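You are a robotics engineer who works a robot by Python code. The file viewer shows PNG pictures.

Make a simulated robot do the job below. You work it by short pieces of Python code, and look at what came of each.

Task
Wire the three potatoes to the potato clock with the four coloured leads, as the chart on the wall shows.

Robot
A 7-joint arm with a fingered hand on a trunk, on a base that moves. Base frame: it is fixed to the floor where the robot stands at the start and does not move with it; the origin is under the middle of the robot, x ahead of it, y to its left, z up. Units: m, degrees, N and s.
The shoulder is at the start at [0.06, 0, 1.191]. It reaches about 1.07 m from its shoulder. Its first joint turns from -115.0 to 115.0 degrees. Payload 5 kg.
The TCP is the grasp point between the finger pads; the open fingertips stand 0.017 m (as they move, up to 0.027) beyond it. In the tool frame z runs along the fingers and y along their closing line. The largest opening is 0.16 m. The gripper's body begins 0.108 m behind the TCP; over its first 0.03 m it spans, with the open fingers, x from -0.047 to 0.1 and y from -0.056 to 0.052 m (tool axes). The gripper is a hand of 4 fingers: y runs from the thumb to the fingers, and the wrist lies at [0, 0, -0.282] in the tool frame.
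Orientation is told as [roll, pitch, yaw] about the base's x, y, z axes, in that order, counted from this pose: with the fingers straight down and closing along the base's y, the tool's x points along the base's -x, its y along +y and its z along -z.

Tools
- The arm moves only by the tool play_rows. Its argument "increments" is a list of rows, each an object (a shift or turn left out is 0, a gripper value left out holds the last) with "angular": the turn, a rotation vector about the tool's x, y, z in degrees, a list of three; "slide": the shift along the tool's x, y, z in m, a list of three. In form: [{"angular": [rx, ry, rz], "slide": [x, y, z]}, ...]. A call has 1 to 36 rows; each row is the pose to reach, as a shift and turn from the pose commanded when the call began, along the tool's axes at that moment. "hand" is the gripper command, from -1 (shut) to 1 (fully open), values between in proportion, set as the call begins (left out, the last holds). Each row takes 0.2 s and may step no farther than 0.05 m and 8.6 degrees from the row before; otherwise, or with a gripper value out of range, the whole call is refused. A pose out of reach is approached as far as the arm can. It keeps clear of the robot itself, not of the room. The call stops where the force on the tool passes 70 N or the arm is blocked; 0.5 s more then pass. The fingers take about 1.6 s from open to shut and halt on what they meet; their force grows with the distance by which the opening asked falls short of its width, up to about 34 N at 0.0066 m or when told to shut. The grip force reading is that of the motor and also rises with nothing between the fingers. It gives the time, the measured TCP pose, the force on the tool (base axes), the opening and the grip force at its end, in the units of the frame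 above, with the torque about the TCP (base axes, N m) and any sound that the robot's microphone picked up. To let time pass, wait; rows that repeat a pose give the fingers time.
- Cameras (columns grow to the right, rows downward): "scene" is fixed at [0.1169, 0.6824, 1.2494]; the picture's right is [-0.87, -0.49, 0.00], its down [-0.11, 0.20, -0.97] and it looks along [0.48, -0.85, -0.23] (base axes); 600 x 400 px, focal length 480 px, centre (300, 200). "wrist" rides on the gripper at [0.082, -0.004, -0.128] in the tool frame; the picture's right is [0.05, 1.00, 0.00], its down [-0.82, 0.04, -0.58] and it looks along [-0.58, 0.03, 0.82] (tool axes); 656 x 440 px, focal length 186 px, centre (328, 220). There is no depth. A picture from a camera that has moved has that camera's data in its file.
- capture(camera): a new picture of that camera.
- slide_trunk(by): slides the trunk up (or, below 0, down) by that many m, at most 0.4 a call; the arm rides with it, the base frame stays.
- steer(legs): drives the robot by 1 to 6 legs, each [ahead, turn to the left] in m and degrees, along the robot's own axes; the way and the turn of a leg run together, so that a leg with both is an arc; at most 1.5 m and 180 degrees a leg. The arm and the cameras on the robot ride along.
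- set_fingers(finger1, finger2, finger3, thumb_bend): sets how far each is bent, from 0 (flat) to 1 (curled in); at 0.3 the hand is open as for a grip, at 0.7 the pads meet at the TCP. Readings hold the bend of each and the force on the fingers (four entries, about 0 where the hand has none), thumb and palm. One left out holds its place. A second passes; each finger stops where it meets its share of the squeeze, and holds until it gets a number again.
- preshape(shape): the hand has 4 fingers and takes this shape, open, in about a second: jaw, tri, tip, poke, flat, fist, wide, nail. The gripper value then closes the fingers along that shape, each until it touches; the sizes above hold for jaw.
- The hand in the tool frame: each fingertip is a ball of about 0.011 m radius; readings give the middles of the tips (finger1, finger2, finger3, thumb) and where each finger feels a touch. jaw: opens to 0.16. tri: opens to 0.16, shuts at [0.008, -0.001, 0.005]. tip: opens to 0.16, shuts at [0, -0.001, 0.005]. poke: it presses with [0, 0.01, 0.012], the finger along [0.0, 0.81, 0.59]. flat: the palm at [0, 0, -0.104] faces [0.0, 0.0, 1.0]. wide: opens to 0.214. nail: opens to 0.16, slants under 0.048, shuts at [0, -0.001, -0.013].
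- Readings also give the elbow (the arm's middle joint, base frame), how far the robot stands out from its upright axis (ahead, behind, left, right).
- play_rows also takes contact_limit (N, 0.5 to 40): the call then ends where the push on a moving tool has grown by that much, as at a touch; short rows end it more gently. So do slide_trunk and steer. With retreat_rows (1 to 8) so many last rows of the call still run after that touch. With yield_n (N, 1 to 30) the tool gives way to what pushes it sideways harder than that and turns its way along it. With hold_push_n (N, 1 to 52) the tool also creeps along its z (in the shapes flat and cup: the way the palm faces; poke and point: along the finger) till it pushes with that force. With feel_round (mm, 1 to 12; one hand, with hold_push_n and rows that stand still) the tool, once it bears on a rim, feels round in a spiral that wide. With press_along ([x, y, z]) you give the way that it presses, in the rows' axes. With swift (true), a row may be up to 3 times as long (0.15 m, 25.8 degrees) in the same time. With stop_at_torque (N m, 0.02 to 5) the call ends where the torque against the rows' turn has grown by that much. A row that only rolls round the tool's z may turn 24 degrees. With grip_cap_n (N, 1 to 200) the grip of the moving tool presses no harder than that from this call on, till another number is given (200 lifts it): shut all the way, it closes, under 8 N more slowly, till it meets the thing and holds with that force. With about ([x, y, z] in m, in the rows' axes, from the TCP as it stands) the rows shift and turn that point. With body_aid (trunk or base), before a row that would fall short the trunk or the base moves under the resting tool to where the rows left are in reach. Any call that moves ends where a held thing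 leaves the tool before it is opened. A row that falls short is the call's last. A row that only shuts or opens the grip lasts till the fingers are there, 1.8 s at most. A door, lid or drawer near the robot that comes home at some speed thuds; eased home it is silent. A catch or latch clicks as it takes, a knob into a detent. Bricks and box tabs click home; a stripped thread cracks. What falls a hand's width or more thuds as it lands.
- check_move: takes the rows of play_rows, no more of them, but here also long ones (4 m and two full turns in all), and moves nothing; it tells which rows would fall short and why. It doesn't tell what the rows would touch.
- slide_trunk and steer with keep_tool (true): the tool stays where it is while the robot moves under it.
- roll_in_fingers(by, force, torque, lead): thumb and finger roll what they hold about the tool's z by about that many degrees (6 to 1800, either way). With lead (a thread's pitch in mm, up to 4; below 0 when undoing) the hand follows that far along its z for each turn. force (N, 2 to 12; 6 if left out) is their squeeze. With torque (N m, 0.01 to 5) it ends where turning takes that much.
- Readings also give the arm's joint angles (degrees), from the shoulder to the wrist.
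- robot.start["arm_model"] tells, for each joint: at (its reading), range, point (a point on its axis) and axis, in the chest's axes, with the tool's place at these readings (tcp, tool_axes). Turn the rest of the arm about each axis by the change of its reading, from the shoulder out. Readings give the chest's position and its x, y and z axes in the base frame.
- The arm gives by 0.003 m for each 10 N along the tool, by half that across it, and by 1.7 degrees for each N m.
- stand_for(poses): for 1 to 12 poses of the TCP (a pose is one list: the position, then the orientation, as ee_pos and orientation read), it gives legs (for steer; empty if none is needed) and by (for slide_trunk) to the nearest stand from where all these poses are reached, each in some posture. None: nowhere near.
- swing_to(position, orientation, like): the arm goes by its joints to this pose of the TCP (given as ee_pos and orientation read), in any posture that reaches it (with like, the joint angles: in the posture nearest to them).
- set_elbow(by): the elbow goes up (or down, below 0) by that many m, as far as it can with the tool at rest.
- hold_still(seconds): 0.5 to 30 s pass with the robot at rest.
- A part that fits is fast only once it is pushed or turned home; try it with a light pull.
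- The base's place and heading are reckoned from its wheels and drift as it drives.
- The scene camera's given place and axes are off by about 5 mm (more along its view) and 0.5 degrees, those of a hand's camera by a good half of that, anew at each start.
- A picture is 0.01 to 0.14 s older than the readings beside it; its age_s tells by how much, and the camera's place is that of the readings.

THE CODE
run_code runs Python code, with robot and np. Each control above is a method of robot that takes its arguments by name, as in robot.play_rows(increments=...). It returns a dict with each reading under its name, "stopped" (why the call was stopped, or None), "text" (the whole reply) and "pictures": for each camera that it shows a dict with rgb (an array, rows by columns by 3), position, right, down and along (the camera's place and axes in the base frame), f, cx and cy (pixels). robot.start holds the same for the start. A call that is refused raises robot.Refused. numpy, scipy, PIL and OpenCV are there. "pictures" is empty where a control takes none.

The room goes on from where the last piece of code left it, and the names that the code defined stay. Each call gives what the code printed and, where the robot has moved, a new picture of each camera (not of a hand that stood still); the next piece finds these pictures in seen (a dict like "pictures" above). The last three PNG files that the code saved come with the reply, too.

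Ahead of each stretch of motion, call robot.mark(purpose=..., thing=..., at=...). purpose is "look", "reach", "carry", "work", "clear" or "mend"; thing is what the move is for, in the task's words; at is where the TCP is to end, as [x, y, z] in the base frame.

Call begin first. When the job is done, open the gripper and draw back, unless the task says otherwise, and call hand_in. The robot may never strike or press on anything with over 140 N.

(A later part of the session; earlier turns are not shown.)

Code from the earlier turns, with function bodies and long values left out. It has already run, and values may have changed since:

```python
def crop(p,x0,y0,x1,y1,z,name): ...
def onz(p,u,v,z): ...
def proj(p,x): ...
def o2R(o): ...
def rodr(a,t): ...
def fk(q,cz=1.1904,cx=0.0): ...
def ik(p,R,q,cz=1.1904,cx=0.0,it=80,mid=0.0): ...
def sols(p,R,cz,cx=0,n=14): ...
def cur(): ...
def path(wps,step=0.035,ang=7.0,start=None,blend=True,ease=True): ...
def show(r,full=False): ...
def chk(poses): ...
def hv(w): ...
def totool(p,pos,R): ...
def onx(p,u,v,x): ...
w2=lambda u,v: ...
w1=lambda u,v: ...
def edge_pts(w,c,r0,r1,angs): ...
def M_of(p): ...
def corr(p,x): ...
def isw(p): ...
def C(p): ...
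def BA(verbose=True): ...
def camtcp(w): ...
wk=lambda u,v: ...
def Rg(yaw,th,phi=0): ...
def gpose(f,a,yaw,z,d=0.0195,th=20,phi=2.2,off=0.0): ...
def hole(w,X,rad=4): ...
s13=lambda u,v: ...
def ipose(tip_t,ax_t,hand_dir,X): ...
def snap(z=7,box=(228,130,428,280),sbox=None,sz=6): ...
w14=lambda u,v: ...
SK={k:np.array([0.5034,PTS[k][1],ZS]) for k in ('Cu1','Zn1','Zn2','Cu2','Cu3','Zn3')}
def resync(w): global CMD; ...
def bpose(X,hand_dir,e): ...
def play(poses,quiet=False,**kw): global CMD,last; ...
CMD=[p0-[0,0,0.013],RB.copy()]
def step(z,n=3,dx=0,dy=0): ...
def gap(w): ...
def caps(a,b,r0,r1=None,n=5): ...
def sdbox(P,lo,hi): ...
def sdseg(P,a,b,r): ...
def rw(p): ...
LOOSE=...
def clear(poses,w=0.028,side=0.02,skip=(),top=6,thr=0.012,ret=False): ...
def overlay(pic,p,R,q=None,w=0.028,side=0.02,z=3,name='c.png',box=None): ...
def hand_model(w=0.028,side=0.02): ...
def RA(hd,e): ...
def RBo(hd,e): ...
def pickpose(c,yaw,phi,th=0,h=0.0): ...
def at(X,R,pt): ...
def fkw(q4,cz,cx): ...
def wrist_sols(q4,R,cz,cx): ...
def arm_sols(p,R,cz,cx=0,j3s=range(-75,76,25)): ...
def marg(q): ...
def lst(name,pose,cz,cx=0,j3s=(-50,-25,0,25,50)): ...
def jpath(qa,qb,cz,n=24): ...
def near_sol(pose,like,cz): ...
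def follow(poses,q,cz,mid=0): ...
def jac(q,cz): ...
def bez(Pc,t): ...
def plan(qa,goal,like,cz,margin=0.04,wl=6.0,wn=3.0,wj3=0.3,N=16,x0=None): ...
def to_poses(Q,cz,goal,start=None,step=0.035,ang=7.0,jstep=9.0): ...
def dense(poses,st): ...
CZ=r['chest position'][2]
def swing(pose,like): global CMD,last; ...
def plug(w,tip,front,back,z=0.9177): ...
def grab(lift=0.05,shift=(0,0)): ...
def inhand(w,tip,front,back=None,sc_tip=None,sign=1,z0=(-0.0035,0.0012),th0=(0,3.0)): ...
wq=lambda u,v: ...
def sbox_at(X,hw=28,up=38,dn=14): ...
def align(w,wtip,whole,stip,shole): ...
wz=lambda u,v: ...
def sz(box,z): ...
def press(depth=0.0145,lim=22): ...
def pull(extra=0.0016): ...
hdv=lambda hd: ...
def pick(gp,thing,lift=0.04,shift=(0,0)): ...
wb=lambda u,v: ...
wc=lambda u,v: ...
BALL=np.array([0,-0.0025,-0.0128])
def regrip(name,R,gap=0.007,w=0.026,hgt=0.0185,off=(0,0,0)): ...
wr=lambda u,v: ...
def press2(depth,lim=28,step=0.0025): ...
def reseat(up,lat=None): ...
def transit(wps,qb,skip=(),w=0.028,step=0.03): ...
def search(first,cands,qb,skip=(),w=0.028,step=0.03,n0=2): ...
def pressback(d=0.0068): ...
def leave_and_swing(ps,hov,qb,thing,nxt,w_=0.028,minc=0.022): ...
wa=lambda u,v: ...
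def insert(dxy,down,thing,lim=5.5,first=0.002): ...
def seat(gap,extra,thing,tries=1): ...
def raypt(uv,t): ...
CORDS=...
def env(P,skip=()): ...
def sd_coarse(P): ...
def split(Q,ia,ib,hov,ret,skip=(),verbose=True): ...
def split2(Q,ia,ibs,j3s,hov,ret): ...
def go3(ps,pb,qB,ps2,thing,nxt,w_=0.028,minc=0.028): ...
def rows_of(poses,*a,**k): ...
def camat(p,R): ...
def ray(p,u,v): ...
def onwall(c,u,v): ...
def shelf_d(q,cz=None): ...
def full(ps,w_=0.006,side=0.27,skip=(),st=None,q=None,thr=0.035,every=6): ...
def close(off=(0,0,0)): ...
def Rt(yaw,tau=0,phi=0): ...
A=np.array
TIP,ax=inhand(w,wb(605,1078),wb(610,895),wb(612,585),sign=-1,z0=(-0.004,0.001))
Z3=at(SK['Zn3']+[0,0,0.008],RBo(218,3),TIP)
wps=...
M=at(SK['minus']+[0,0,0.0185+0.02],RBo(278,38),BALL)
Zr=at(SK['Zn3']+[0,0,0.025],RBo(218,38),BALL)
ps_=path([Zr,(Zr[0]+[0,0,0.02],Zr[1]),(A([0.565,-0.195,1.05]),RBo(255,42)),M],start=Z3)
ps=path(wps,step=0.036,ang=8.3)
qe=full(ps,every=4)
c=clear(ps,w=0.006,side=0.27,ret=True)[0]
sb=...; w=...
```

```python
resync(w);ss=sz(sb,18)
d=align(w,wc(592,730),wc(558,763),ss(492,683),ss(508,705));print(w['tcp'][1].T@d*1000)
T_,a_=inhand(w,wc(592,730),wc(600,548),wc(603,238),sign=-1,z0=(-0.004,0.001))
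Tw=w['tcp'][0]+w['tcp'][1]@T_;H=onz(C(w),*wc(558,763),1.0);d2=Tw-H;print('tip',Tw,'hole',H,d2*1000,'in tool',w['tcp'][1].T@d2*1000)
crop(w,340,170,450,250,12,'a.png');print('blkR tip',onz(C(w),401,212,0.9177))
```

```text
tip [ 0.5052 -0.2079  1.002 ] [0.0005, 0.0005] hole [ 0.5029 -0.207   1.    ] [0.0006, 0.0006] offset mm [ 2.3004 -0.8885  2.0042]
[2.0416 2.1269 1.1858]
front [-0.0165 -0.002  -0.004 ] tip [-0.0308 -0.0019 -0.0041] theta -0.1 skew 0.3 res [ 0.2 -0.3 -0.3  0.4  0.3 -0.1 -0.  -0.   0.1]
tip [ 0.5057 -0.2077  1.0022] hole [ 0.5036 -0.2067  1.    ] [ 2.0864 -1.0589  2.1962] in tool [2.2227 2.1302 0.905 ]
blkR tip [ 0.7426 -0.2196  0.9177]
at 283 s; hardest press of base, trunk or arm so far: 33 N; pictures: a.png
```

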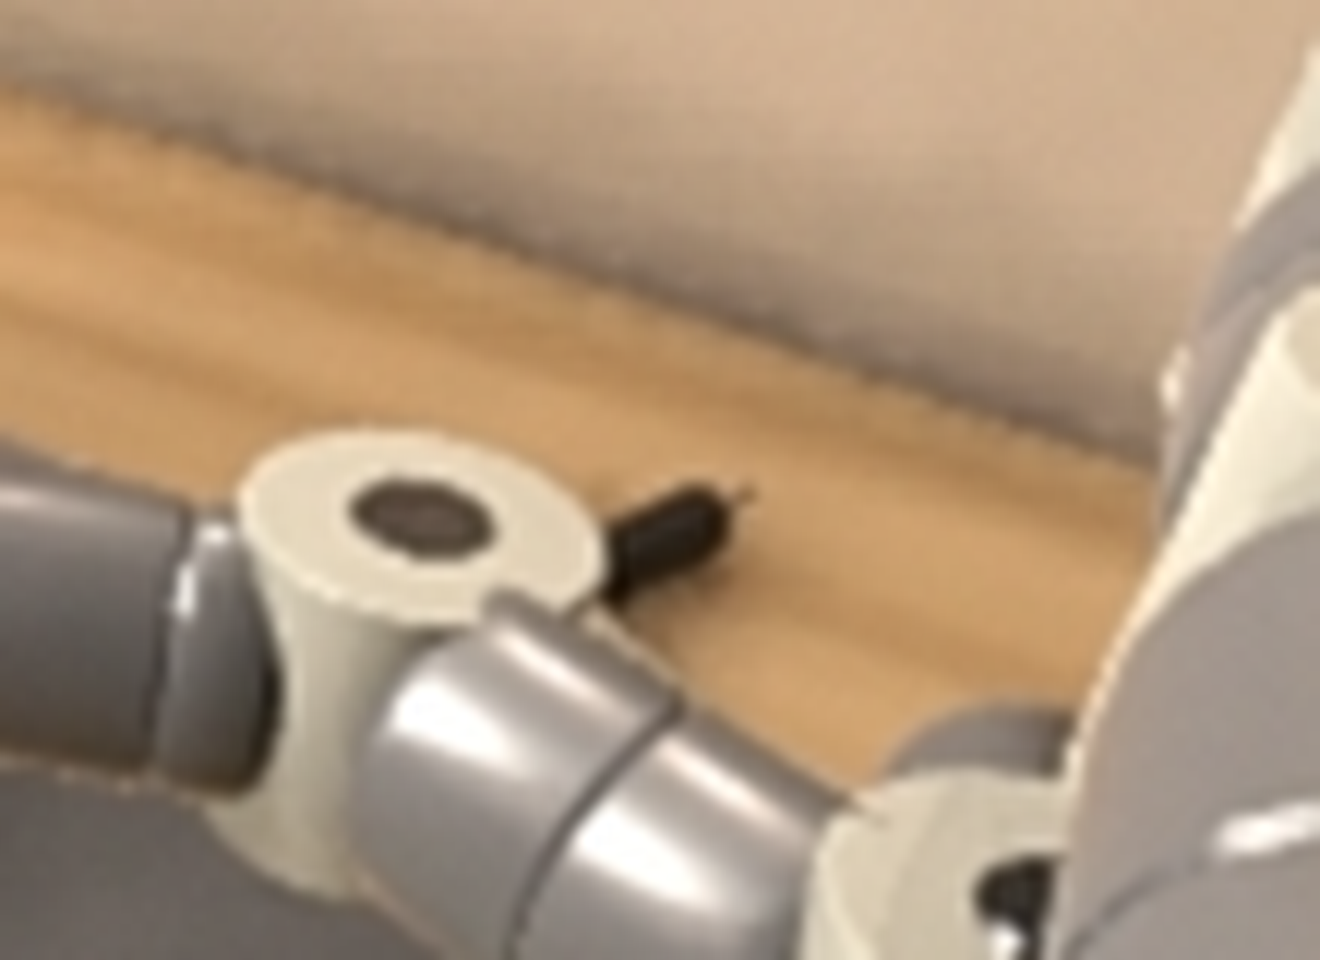

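```python
r=insert((-0.0022,0.001),0.0108,'black lead plug: stand it in Zn3 for the regrip',lim=7,first=0.0)
w,sc=snap(14,box=(278,190,378,280),sbox=sb,sz=18)
```

```text
stopped: None
clock 284.2; ee_pos [0.5091, -0.2053, 1.0232]; orientation [6.0, 87.8, -135.9]; wrist_force [-0.8, -0.4, 3.7]; moment [-0.01, 0.04, 0.03]; gripper_width 0.0025; grasp_force 19.7; bend [0.18, 0.74, 0.26, 0.86]; finger forces [0.1, 18.1, 0.0, 0.1, 18.8, 0.0]; fingertips [[0.03, 0.1026, 0.001], [-0.0001, 0.011, -0.0114], [-0.03, 0.0964, 0.0052], [0.0002, -0.0152, -0.0137]]; joint angles [88.5, 84.4, 30.3, 101.2, 34.3, 70.9, -96.0]
   touch [None, [0.0003, 0.0039, -0.0045], None, [0.0, -0.0067, -0.0063]]
   joints allow a turn about the tool's z of [330.0, -110.0]
   hardest press of base, trunk or arm so far 33 N
   stops so far 1
wrist box (278, 190, 378, 280) 14 scene box (318, 173, 374, 225) 18 camtcp [ 0.5085 -0.2065  1.0219] cmd [ 0.5084 -0.2055  1.0221]
at 284 s; hardest press of base, trunk or arm so far: 33 N; pictures: scene, wrist, a.png, b.png
```

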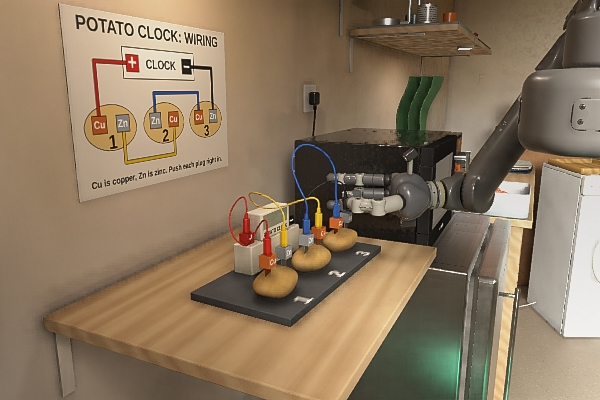

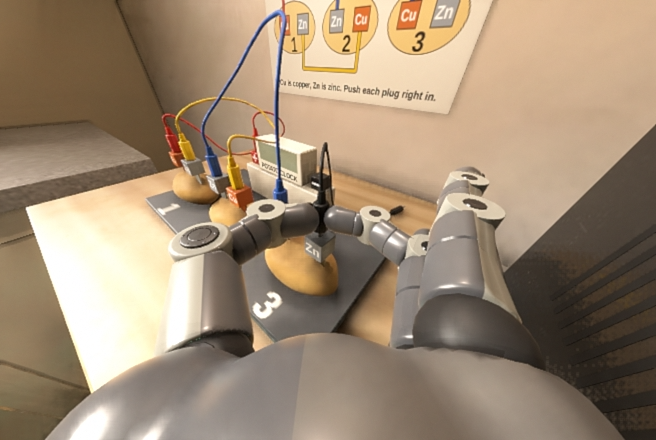

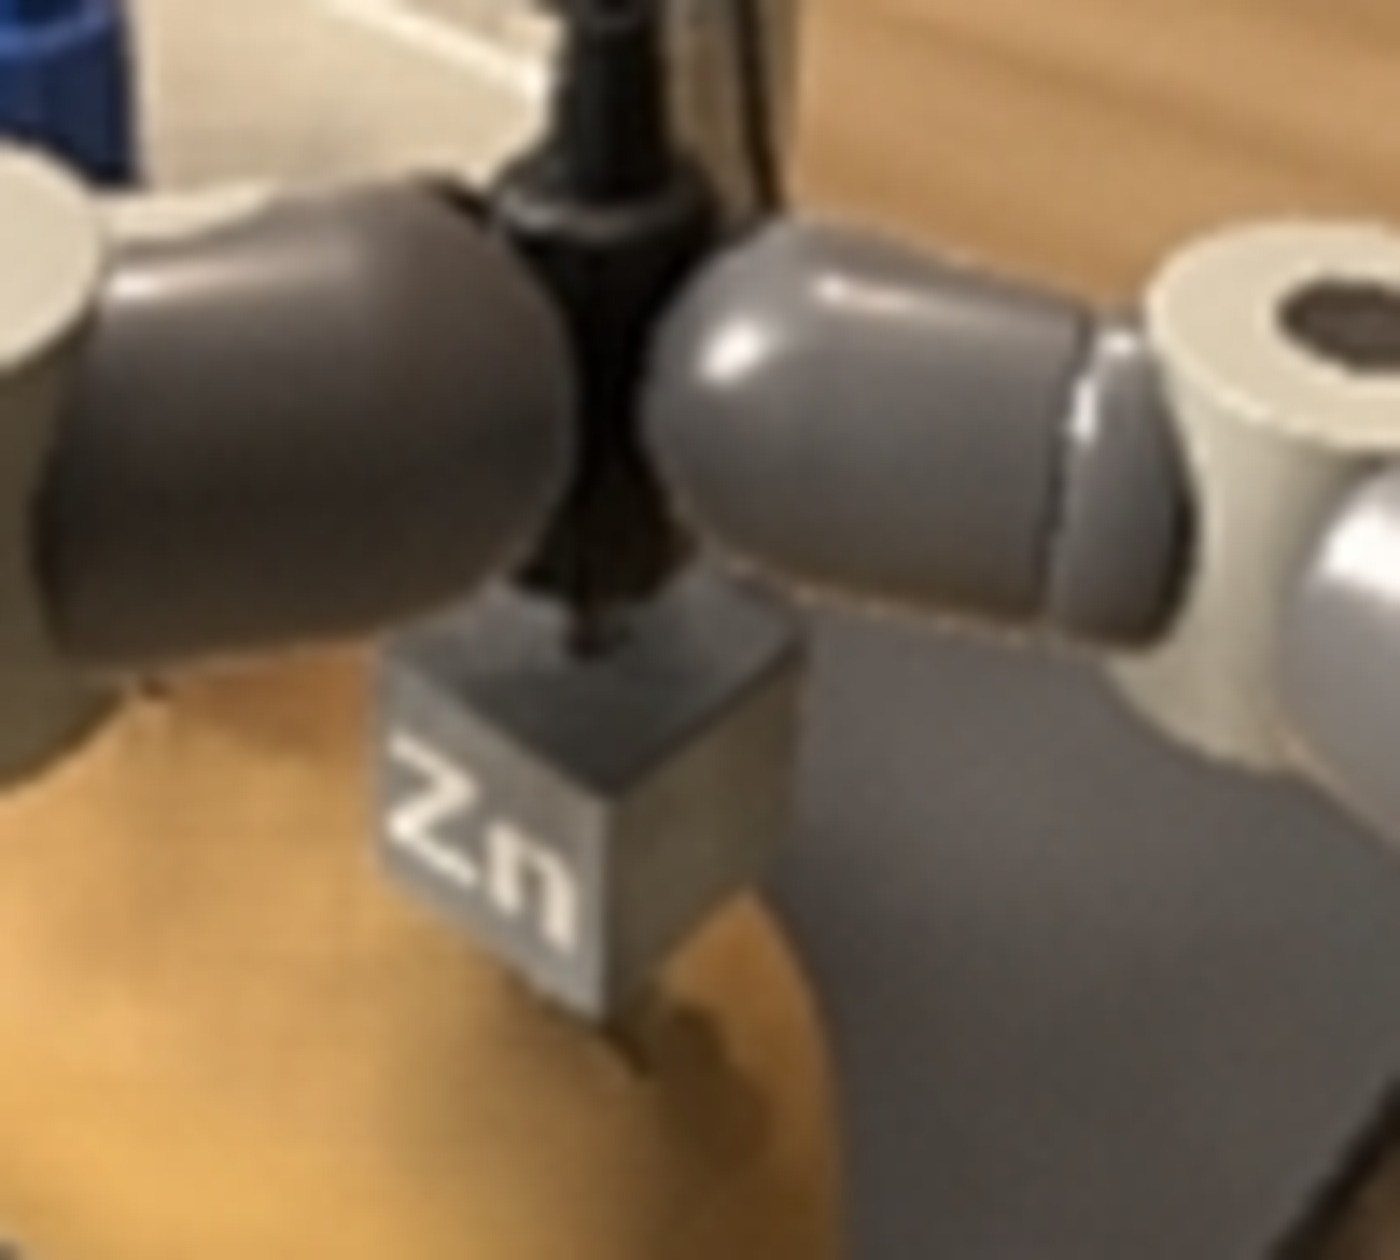

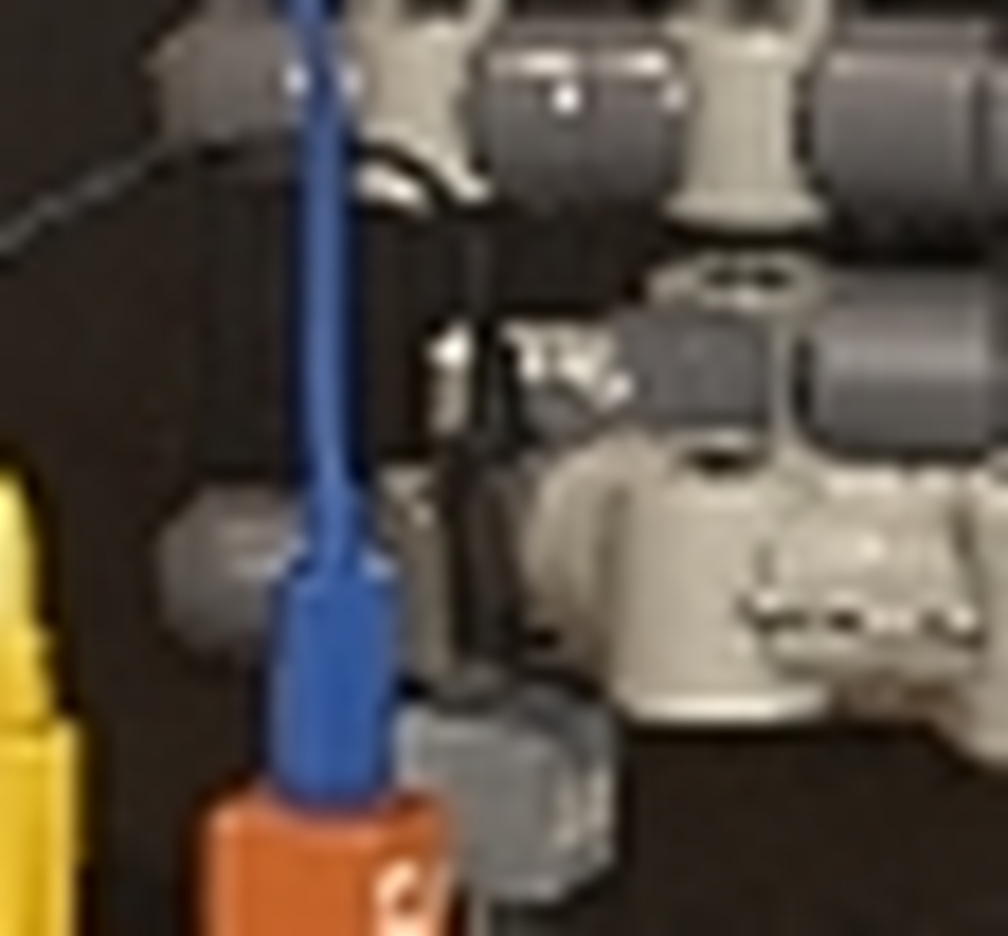

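```python
Rn=RBo(218,38);off=np.array([-0.0002,0.0015,0.0])
robot.mark(purpose='reach',thing='black lead plug standing in Zn3',at=[float(v) for v in at(SK['Zn3']+off+[0,0,0.026],Rn,BALL)[0]])
pB,RB=at(SK['Zn3']+off+[0,0,0.007+0.019],Rn,BALL);up=[0,0,0.001]
ps=path([(pB,RB)],step=0.005,ang=6.5,start=(CMD[0]+up,CMD[1]));clear(ps,w=0.026,thr=0.02)
r=play([(CMD[0]+up,CMD[1])]*2+ps,hand=hv(0.026))
w,sc=snap(10,box=(258,160,398,270),sbox=sb,sz=18)
```

```text
thumbtip/pCu3 14mm@6  thumbtip/cZn3 14mm@0  f2tip/cZn3 16mm@0  thumb/pCu3 18mm@6  thumb/blue 19mm@6
stopped: None
clock 286.4; ee_pos [0.5118, -0.203, 1.0178]; orientation [0.2, 52.2, -141.9]; wrist_force [0.1, -0.5, 0.7]; moment [-0.03, -0.01, -0.02]; gripper_width 0.0254; grasp_force 0.0; bend [0.07, 0.69, 0.0, 0.54]; finger forces [0.1, 0.1, 0.1, 0.0, 0.1, 0.0]; fingertips [[0.03, 0.1177, -0.0084], [0.0007, 0.0237, -0.0108], [-0.03, 0.1242, -0.0147], [0.0003, -0.026, -0.0137]]; joint angles [74.8, 57.8, 26.1, 117.3, 55.5, 38.5, -80.2]
   joints allow a turn about the tool's z of [270.0, -190.0]
   hardest press of base, trunk or arm so far 33 N
   stops so far 1
wrist box (258, 160, 398, 270) 10 scene box (318, 173, 374, 225) 18 camtcp [ 0.5103 -0.2023  1.0174] cmd [ 0.5127 -0.2028  1.0181]
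at 286 s; hardest press of base, trunk or arm so far: 33 N; pictures: scene, wrist, a.png, b.png
```

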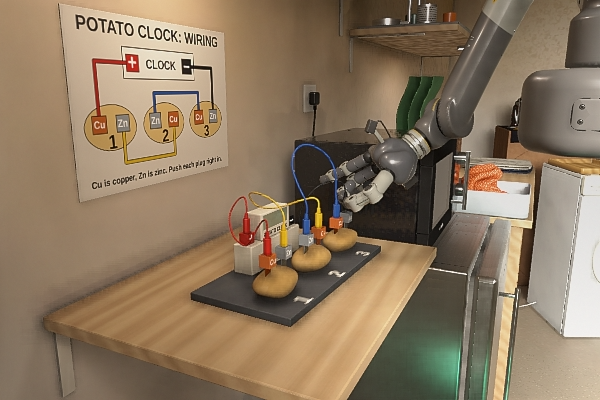

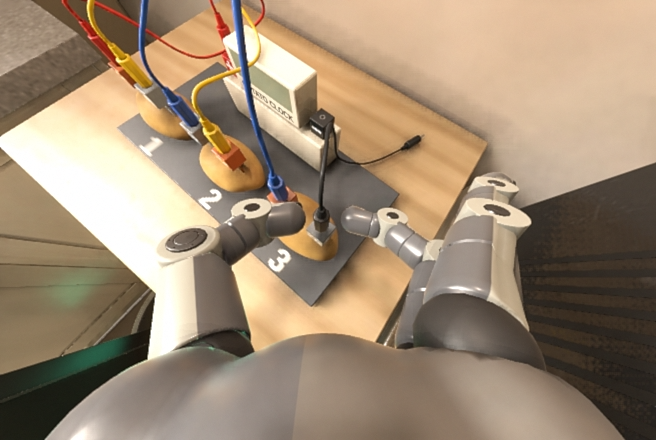

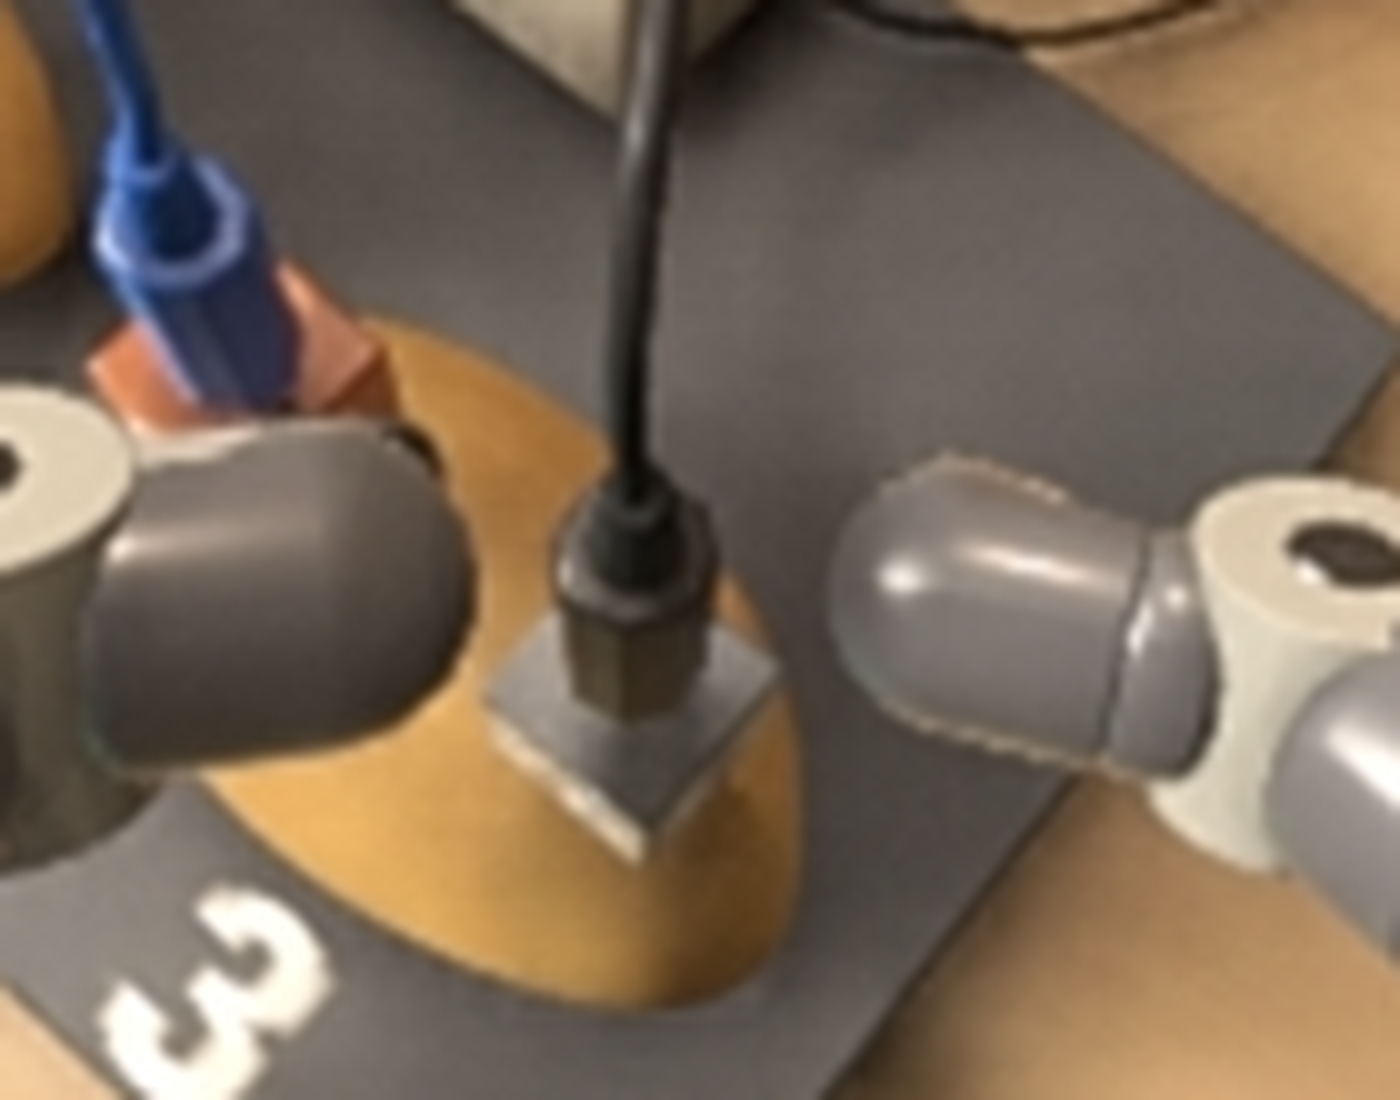

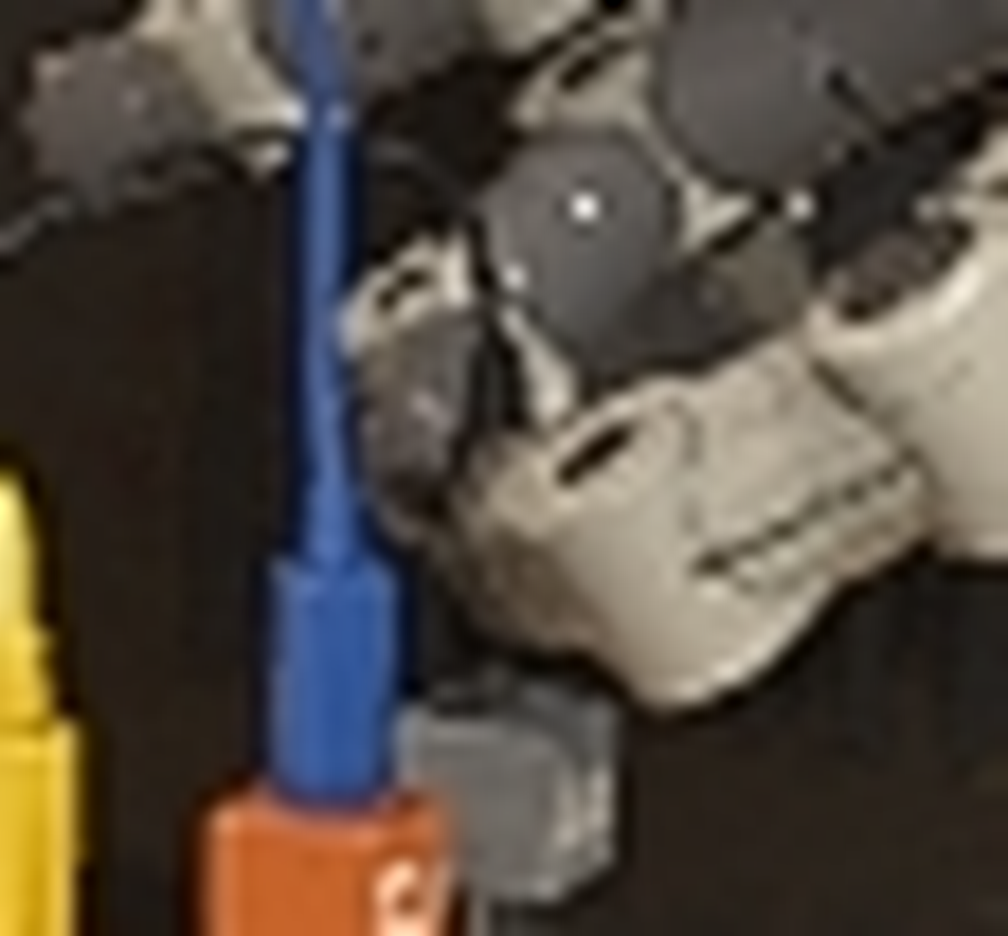

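```python
H=onz(C(w),*wr(631,684),1.0);B=onz(C(w),*wr(638,548),1.033);print(H,B,w['tcp'][1].T@(H+(B-H)*0.026/0.033-w['tcp'][0]))
crop(w,295,95,435,185,10,'a.png')
print('minus px',(proj(C(w),SK['minus'])-[295,95])*10)
```

```text
[ 0.5008 -0.2075  1.    ] [ 0.5022 -0.2066  1.033 ] [ 0.001  -0.0016 -0.0128]
minus px [299.342  212.7342]
at 286 s; hardest press of base, trunk or arm so far: 33 N; pictures: a.png
```

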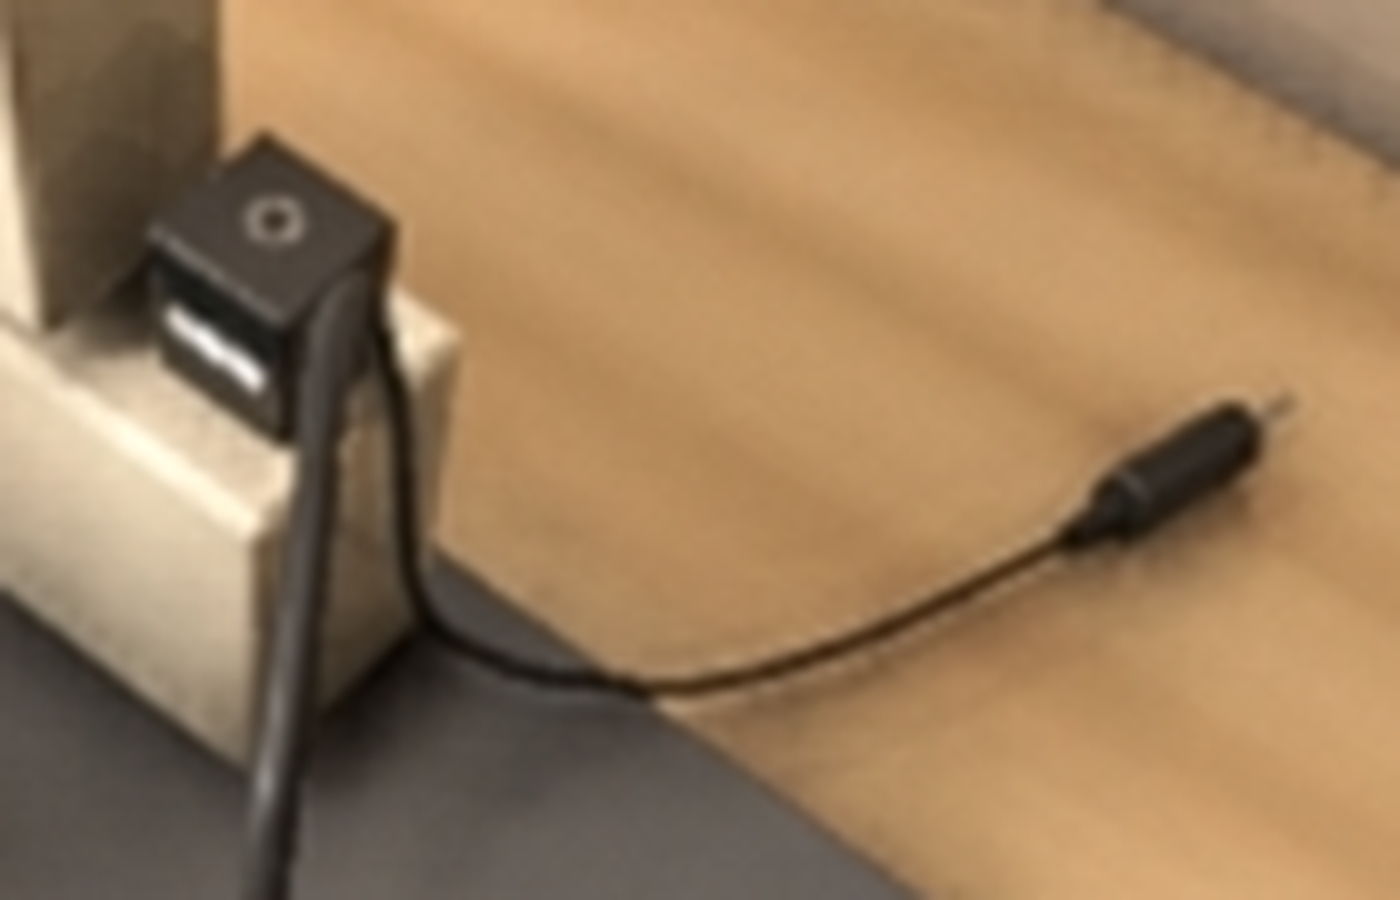

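```python
w8=sz((295,95),10)
tK,fK,bK,aK,yawK=plug(w,w8(1293,398),w8(1238,430),w8(1115,505));LOOSE['blkR']=(tK,bK-aK*0.01)
MH=onz(C(w),*w8(273,221),1.0);print('minus',MH,'rel Zn3',MH-H)
robot.mark(purpose='carry',thing='black lead plug to the clock minus',at=[float(v) for v in at(SK['minus']+[0,0,0.04],RBo(278,38),BALL)[0]])
r=close(CMD[1][:,1]*0.0004)
if r['gripper_width']>0.005:
    p,R=CMD[0].copy(),CMD[1].copy()
    r=play(path([(p+[0,0,0.015],R)],step=0.004,ease=False),contact_limit=12);print(r.get('heard'))
    w,sc=snap(10,box=(258,160,398,270),sbox=sb,sz=18)
```

```text
tip [ 0.7454 -0.2211  0.9177] front [ 0.7338 -0.2176  0.9177] back [ 0.708  -0.2102  0.9177] pin 0.0121 body 0.0268 yawA 163.8
minus [ 0.5956 -0.1289  1.    ] rel Zn3 [0.0948 0.0786 0.    ]
close None [0.9, 0.2, 0.1] 0.0054 [0.0, 29.5, 0.1, 0.0, 29.1, 0.1] [None, [0.0002, 0.0047, -0.0126], None, [0.0004, -0.0079, -0.0144]]
stopped: None
clock 289.3; ee_pos [0.5111, -0.2009, 1.0308]; orientation [0.2, 52.2, -141.8]; wrist_force [-0.4, 0.5, 0.1]; moment [0.01, -0.02, 0.0]; gripper_width 0.0054; grasp_force 33.7; bend [0.27, 0.74, 0.26, 0.87]; finger forces [0.1, 29.8, 0.1, 0.1, 29.9, 0.1]; fingertips [[0.0303, 0.0956, 0.0046], [0.0, 0.0132, -0.0113], [-0.0301, 0.095, 0.0049], [-0.0002, -0.0168, -0.0147]]; joint angles [74.8, 55.6, 26.3, 118.3, 55.1, 39.2, -79.1]
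   touch [None, [0.0005, 0.0046, -0.0114], None, [0.0015, -0.008, -0.0142]]
   joints allow a turn about the tool's z of [270.0, -190.0]
   hardest press of base, trunk or arm so far 33 N
   stops so far 1
None
wrist box (258, 160, 398, 270) 10 scene box (318, 173, 374, 225) 18 camtcp [ 0.5112 -0.2031  1.0315] cmd [ 0.5129 -0.2031  1.0331]
at 289 s; hardest press of base, trunk or arm so far: 33 N; pictures: scene, wrist, a.png, b.png
```

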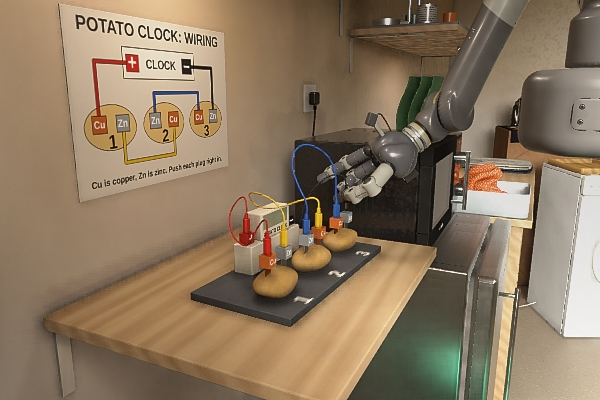

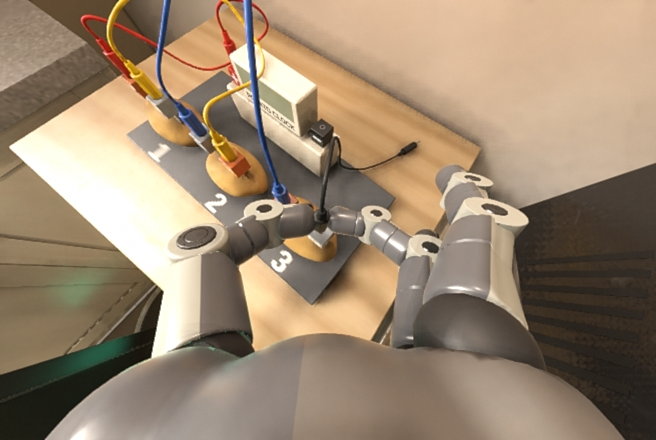

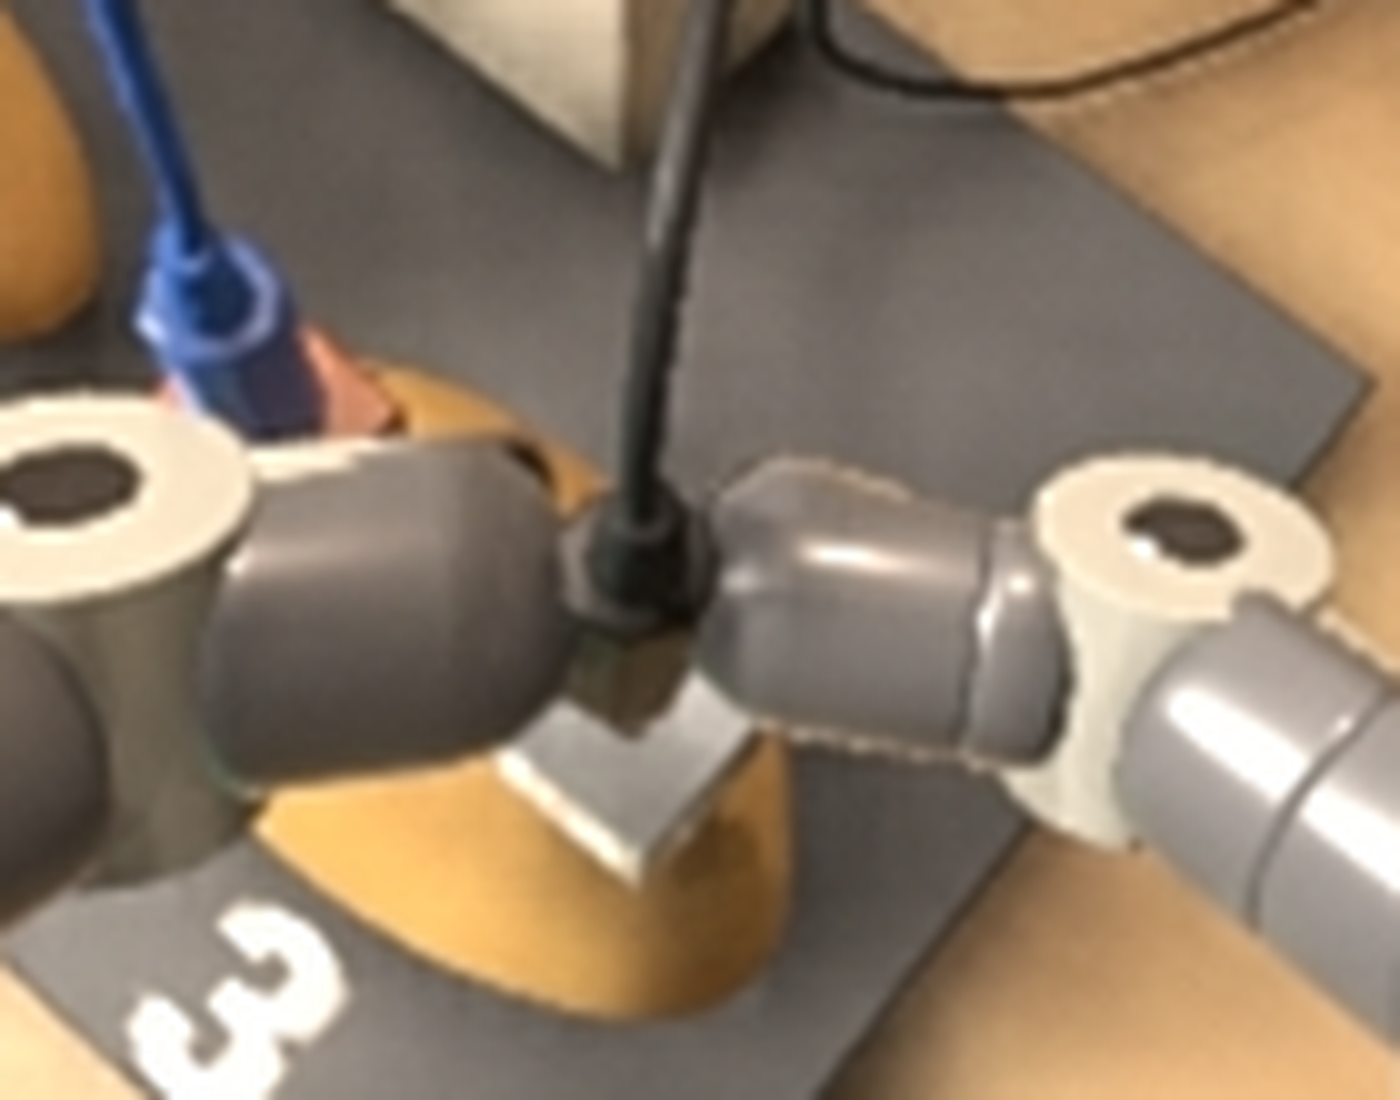

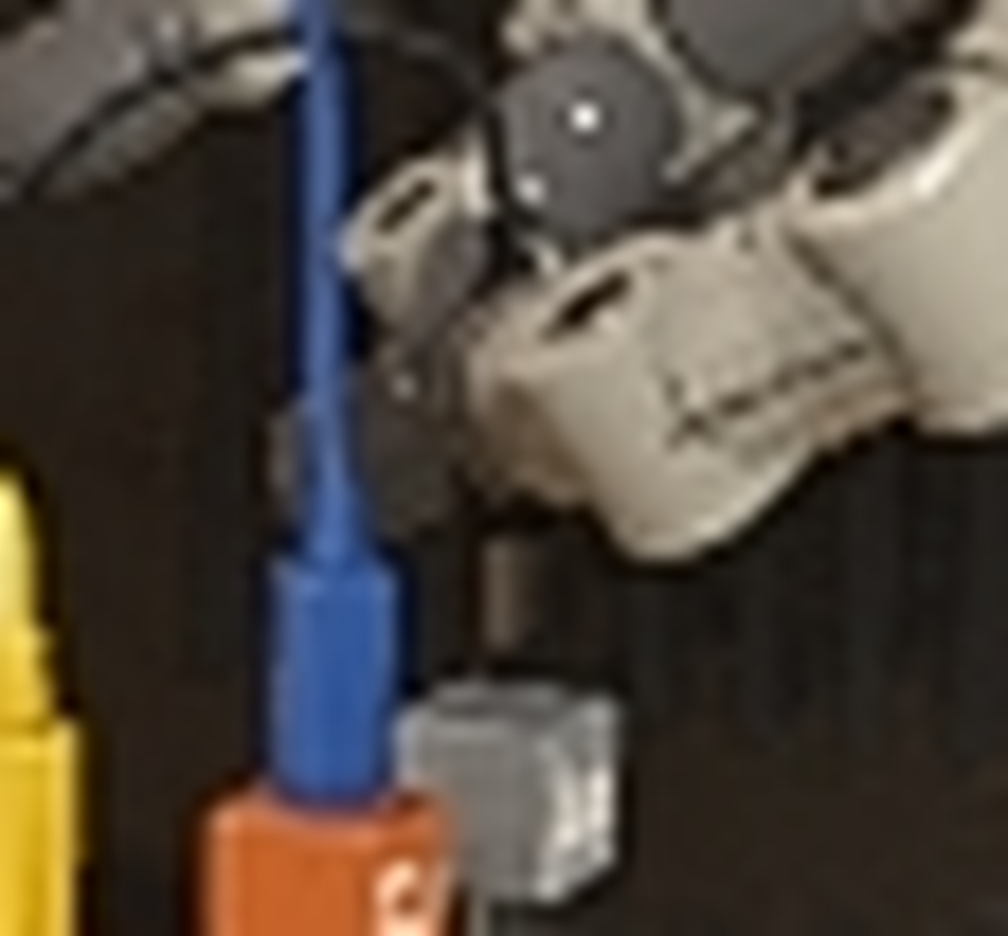

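```python
cN=onz(C(w),*wr(637,868),1.0);cL=onz(C(w),*wr(497,757),1.0);print(cN,cL,cL-cN)
hs=0.0095
Hn=(cN+[hs,hs,0]+cL+[hs,-hs,0])/2;print('hole',Hn)
TIPm=w['tcp'][1].T@(Hn+[0,0,0.0068]-w['tcp'][0]);print('tip in tool',TIPm,'axis through pads',w['tcp'][1].T@(Hn+[0,0,0.0068+0.0333]-w['tcp'][0]))
print('minus',onz(C(w),322.0,129.5,1.0));crop(w,295,105,355,165,16,'a.png')
resync(w)
SKm=A([0.5978,-0.1288,1.0]);Rm=RBo(278,38)
Mh=at(SKm+hdv(278)*0.013+[0,0,0.009],Rm,TIPm)
ps=path([(CMD[0]+[0.012,-0.008,0.01],RBo(226,40)),(A([0.572,-0.185,1.045]),RBo(262,41)),Mh],step=0.02,ang=6.5);full(ps)
clear(at(SKm-[0,0,0.0143+0.002],Rm,TIPm),w=0.006,side=0.27,thr=0.035,top=10)
```

```text
[ 0.4914 -0.218   1.    ] [ 0.4909 -0.2011  1.    ] [-0.0005  0.0169  0.    ]
hole [ 0.5006 -0.2096  1.    ]
tip in tool [-0.027  -0.0015  0.0054] axis through pads [-0.0008 -0.0014 -0.015 ]
minus [ 0.5939 -0.1318  1.    ]
thumb/blue 15mm@3  thumb/pCu3 16mm@3  f2tip/clock 19mm@10  thumbtip/blue 19mm@3  thumbtip/pCu3 20mm@3  thumbtip/clock 23mm@10  thumbtip/cminus 30mm@10
11 rows; ok True shelf mm [309, 288, 270, 255, 241, 228, 214, 202, 190, 181, 172, 166, 163] min 163
   [73,55,25,117,51,42,-76] [66,54,21,109,37,50,-70] [61,56,19,101,26,59,-68] [57,59,18,93,17,67,-68] [53,62,18,85,7,76,-70] [48,66,19,77,0,84,-73] [43,71,20,69,-8,93,-77] [43,71,20,69,-8,93,-77]
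f2tip/clock 4mm@0  f2tip/cminus 5mm@0  thumbtip/cminus 5mm@0  thumbtip/clock 8mm@0  f2/clock 15mm@0  thumb/pCu3 16mm@0  thumb/blue 17mm@0  thumb/cminus 19mm@0  thumb/clock 20mm@0  f2/cminus 21mm@0
at 289 s; hardest press of base, trunk or arm so far: 33 N; pictures: a.png
```

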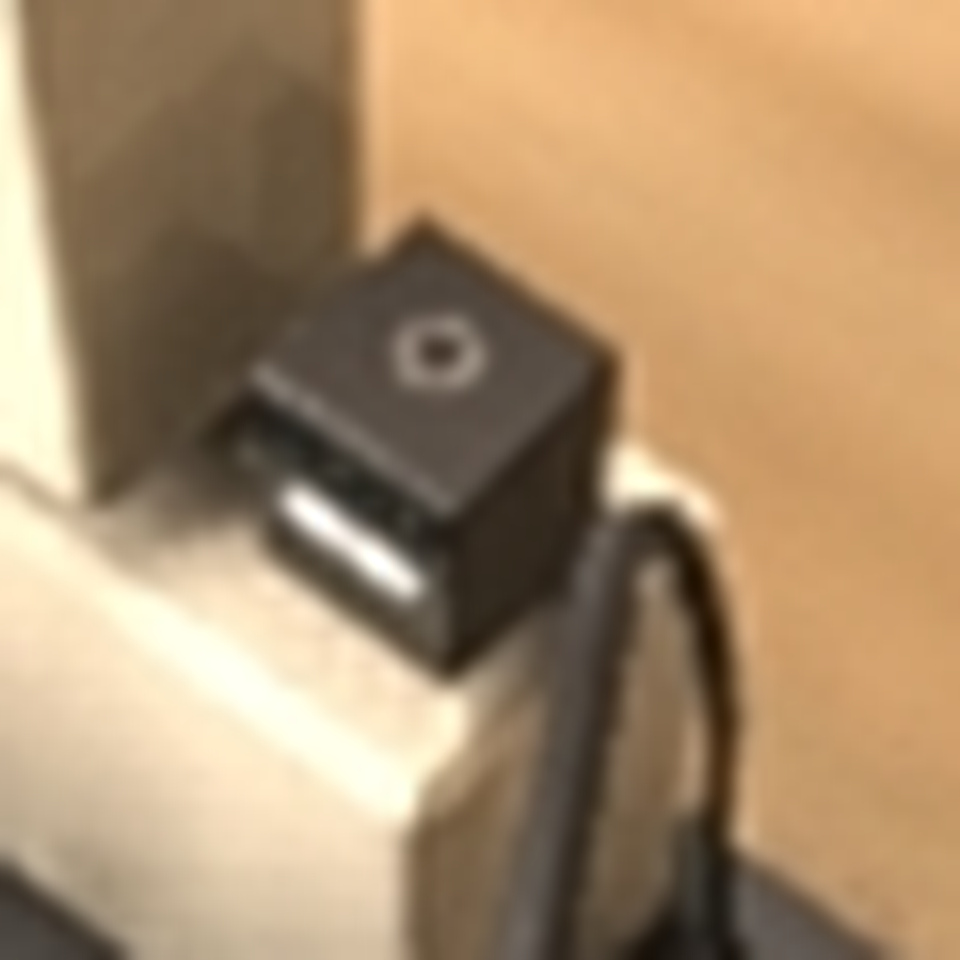

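```python
cp=camat([0.5103,-0.2023,1.0174],o2R([0.2,52.2,-141.9]));Hp=onz(cp,*wr(631,684),1.0);Np=onz(cp,*wr(648,835),1.0);print('corner->hole',Hp-Np)
Hn=cN+(Hp-Np);TIPm=w['tcp'][1].T@(Hn+hdv(35)*0.0005+[0,0,0.0068]-w['tcp'][0]);print(TIPm)
Rm=RBo(275,38);Mh=at(SKm+hdv(275)*0.013+[0,0,0.009],Rm,TIPm)
ps=path([(CMD[0]+[0.012,-0.009,0.01],RBo(226,40)),(A([0.572,-0.187,1.045]),RBo(260,41)),Mh],step=0.02,ang=6.5);full(ps,every=1)
clear(at(SKm-[0,0,0.0143+0.002],Rm,TIPm),w=0.006,side=0.27,thr=0.045,top=14)
r=play(ps)
sb=sbox_at(SK['minus'])
w,sc=snap(12,box=(268,160,378,260),sbox=sb,sz=18)
```

```text
corner->hole [0.0093 0.0098 0.    ]
[-0.0262 -0.0024  0.0065]
thumb/blue 16mm@3  thumb/pCu3 17mm@3  thumbtip/blue 20mm@3  thumbtip/pCu3 21mm@3  f2tip/clock 21mm@10  thumbtip/clock 24mm@10  thumbtip/cminus 30mm@10
11 rows; ok True shelf mm [308, 297, 286, 276, 269, 261, 253, 246, 238, 231, 224, 217, 211, 204, 198, 192, 186, 182, 177, 172, 169, 166, 164] min 164
   [73,55,25,116,51,42,-76] [44,70,20,71,-5,90,-75]
thumbtip/cminus 5mm@0  f2tip/cminus 6mm@0  f2tip/clock 6mm@0  thumbtip/clock 8mm@0  thumb/pCu3 15mm@0  thumb/blue 16mm@0  f2/clock 18mm@0  thumb/cminus 18mm@0  thumb/clock 19mm@0  f2/cminus 22mm@0  thumb/cCu3 29mm@0  wrist/mw 30mm@0  thumb/cZn3 36mm@0  thumbtip/cCu3 41mm@0
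stopped: None
clock 292.0; ee_pos [0.6017, -0.1315, 1.0347]; orientation [-0.3, 52.0, -85.4]; wrist_force [-0.2, 0.6, -0.8]; moment [-0.01, -0.05, 0.01]; gripper_width 0.0056; grasp_force 34.4; bend [0.27, 0.74, 0.27, 0.87]; finger forces [0.1, 29.0, 0.0, 0.0, 29.0, 0.0]; fingertips [[0.0303, 0.0956, 0.0046], [0.0, 0.0132, -0.0113], [-0.031, 0.0938, 0.004], [-0.0002, -0.0168, -0.0147]]; joint angles [43.9, 70.1, 20.1, 70.7, -5.0, 90.2, -74.6]
   touch [None, [0.0014, 0.0052, -0.0114], None, [0.0006, -0.008, -0.0127]]
   joints allow a turn about the tool's z of [310.0, -120.0]
   hardest press of base, trunk or arm so far 33 N
   stops so far 1
wrist box (268, 160, 378, 260) 12 scene box (259, 176, 315, 228) 18 camtcp [ 0.6021 -0.1308  1.0361] cmd [ 0.6004 -0.1306  1.0336]
at 292 s; hardest press of base, trunk or arm so far: 33 N; pictures: scene, wrist, a.png, b.png
```

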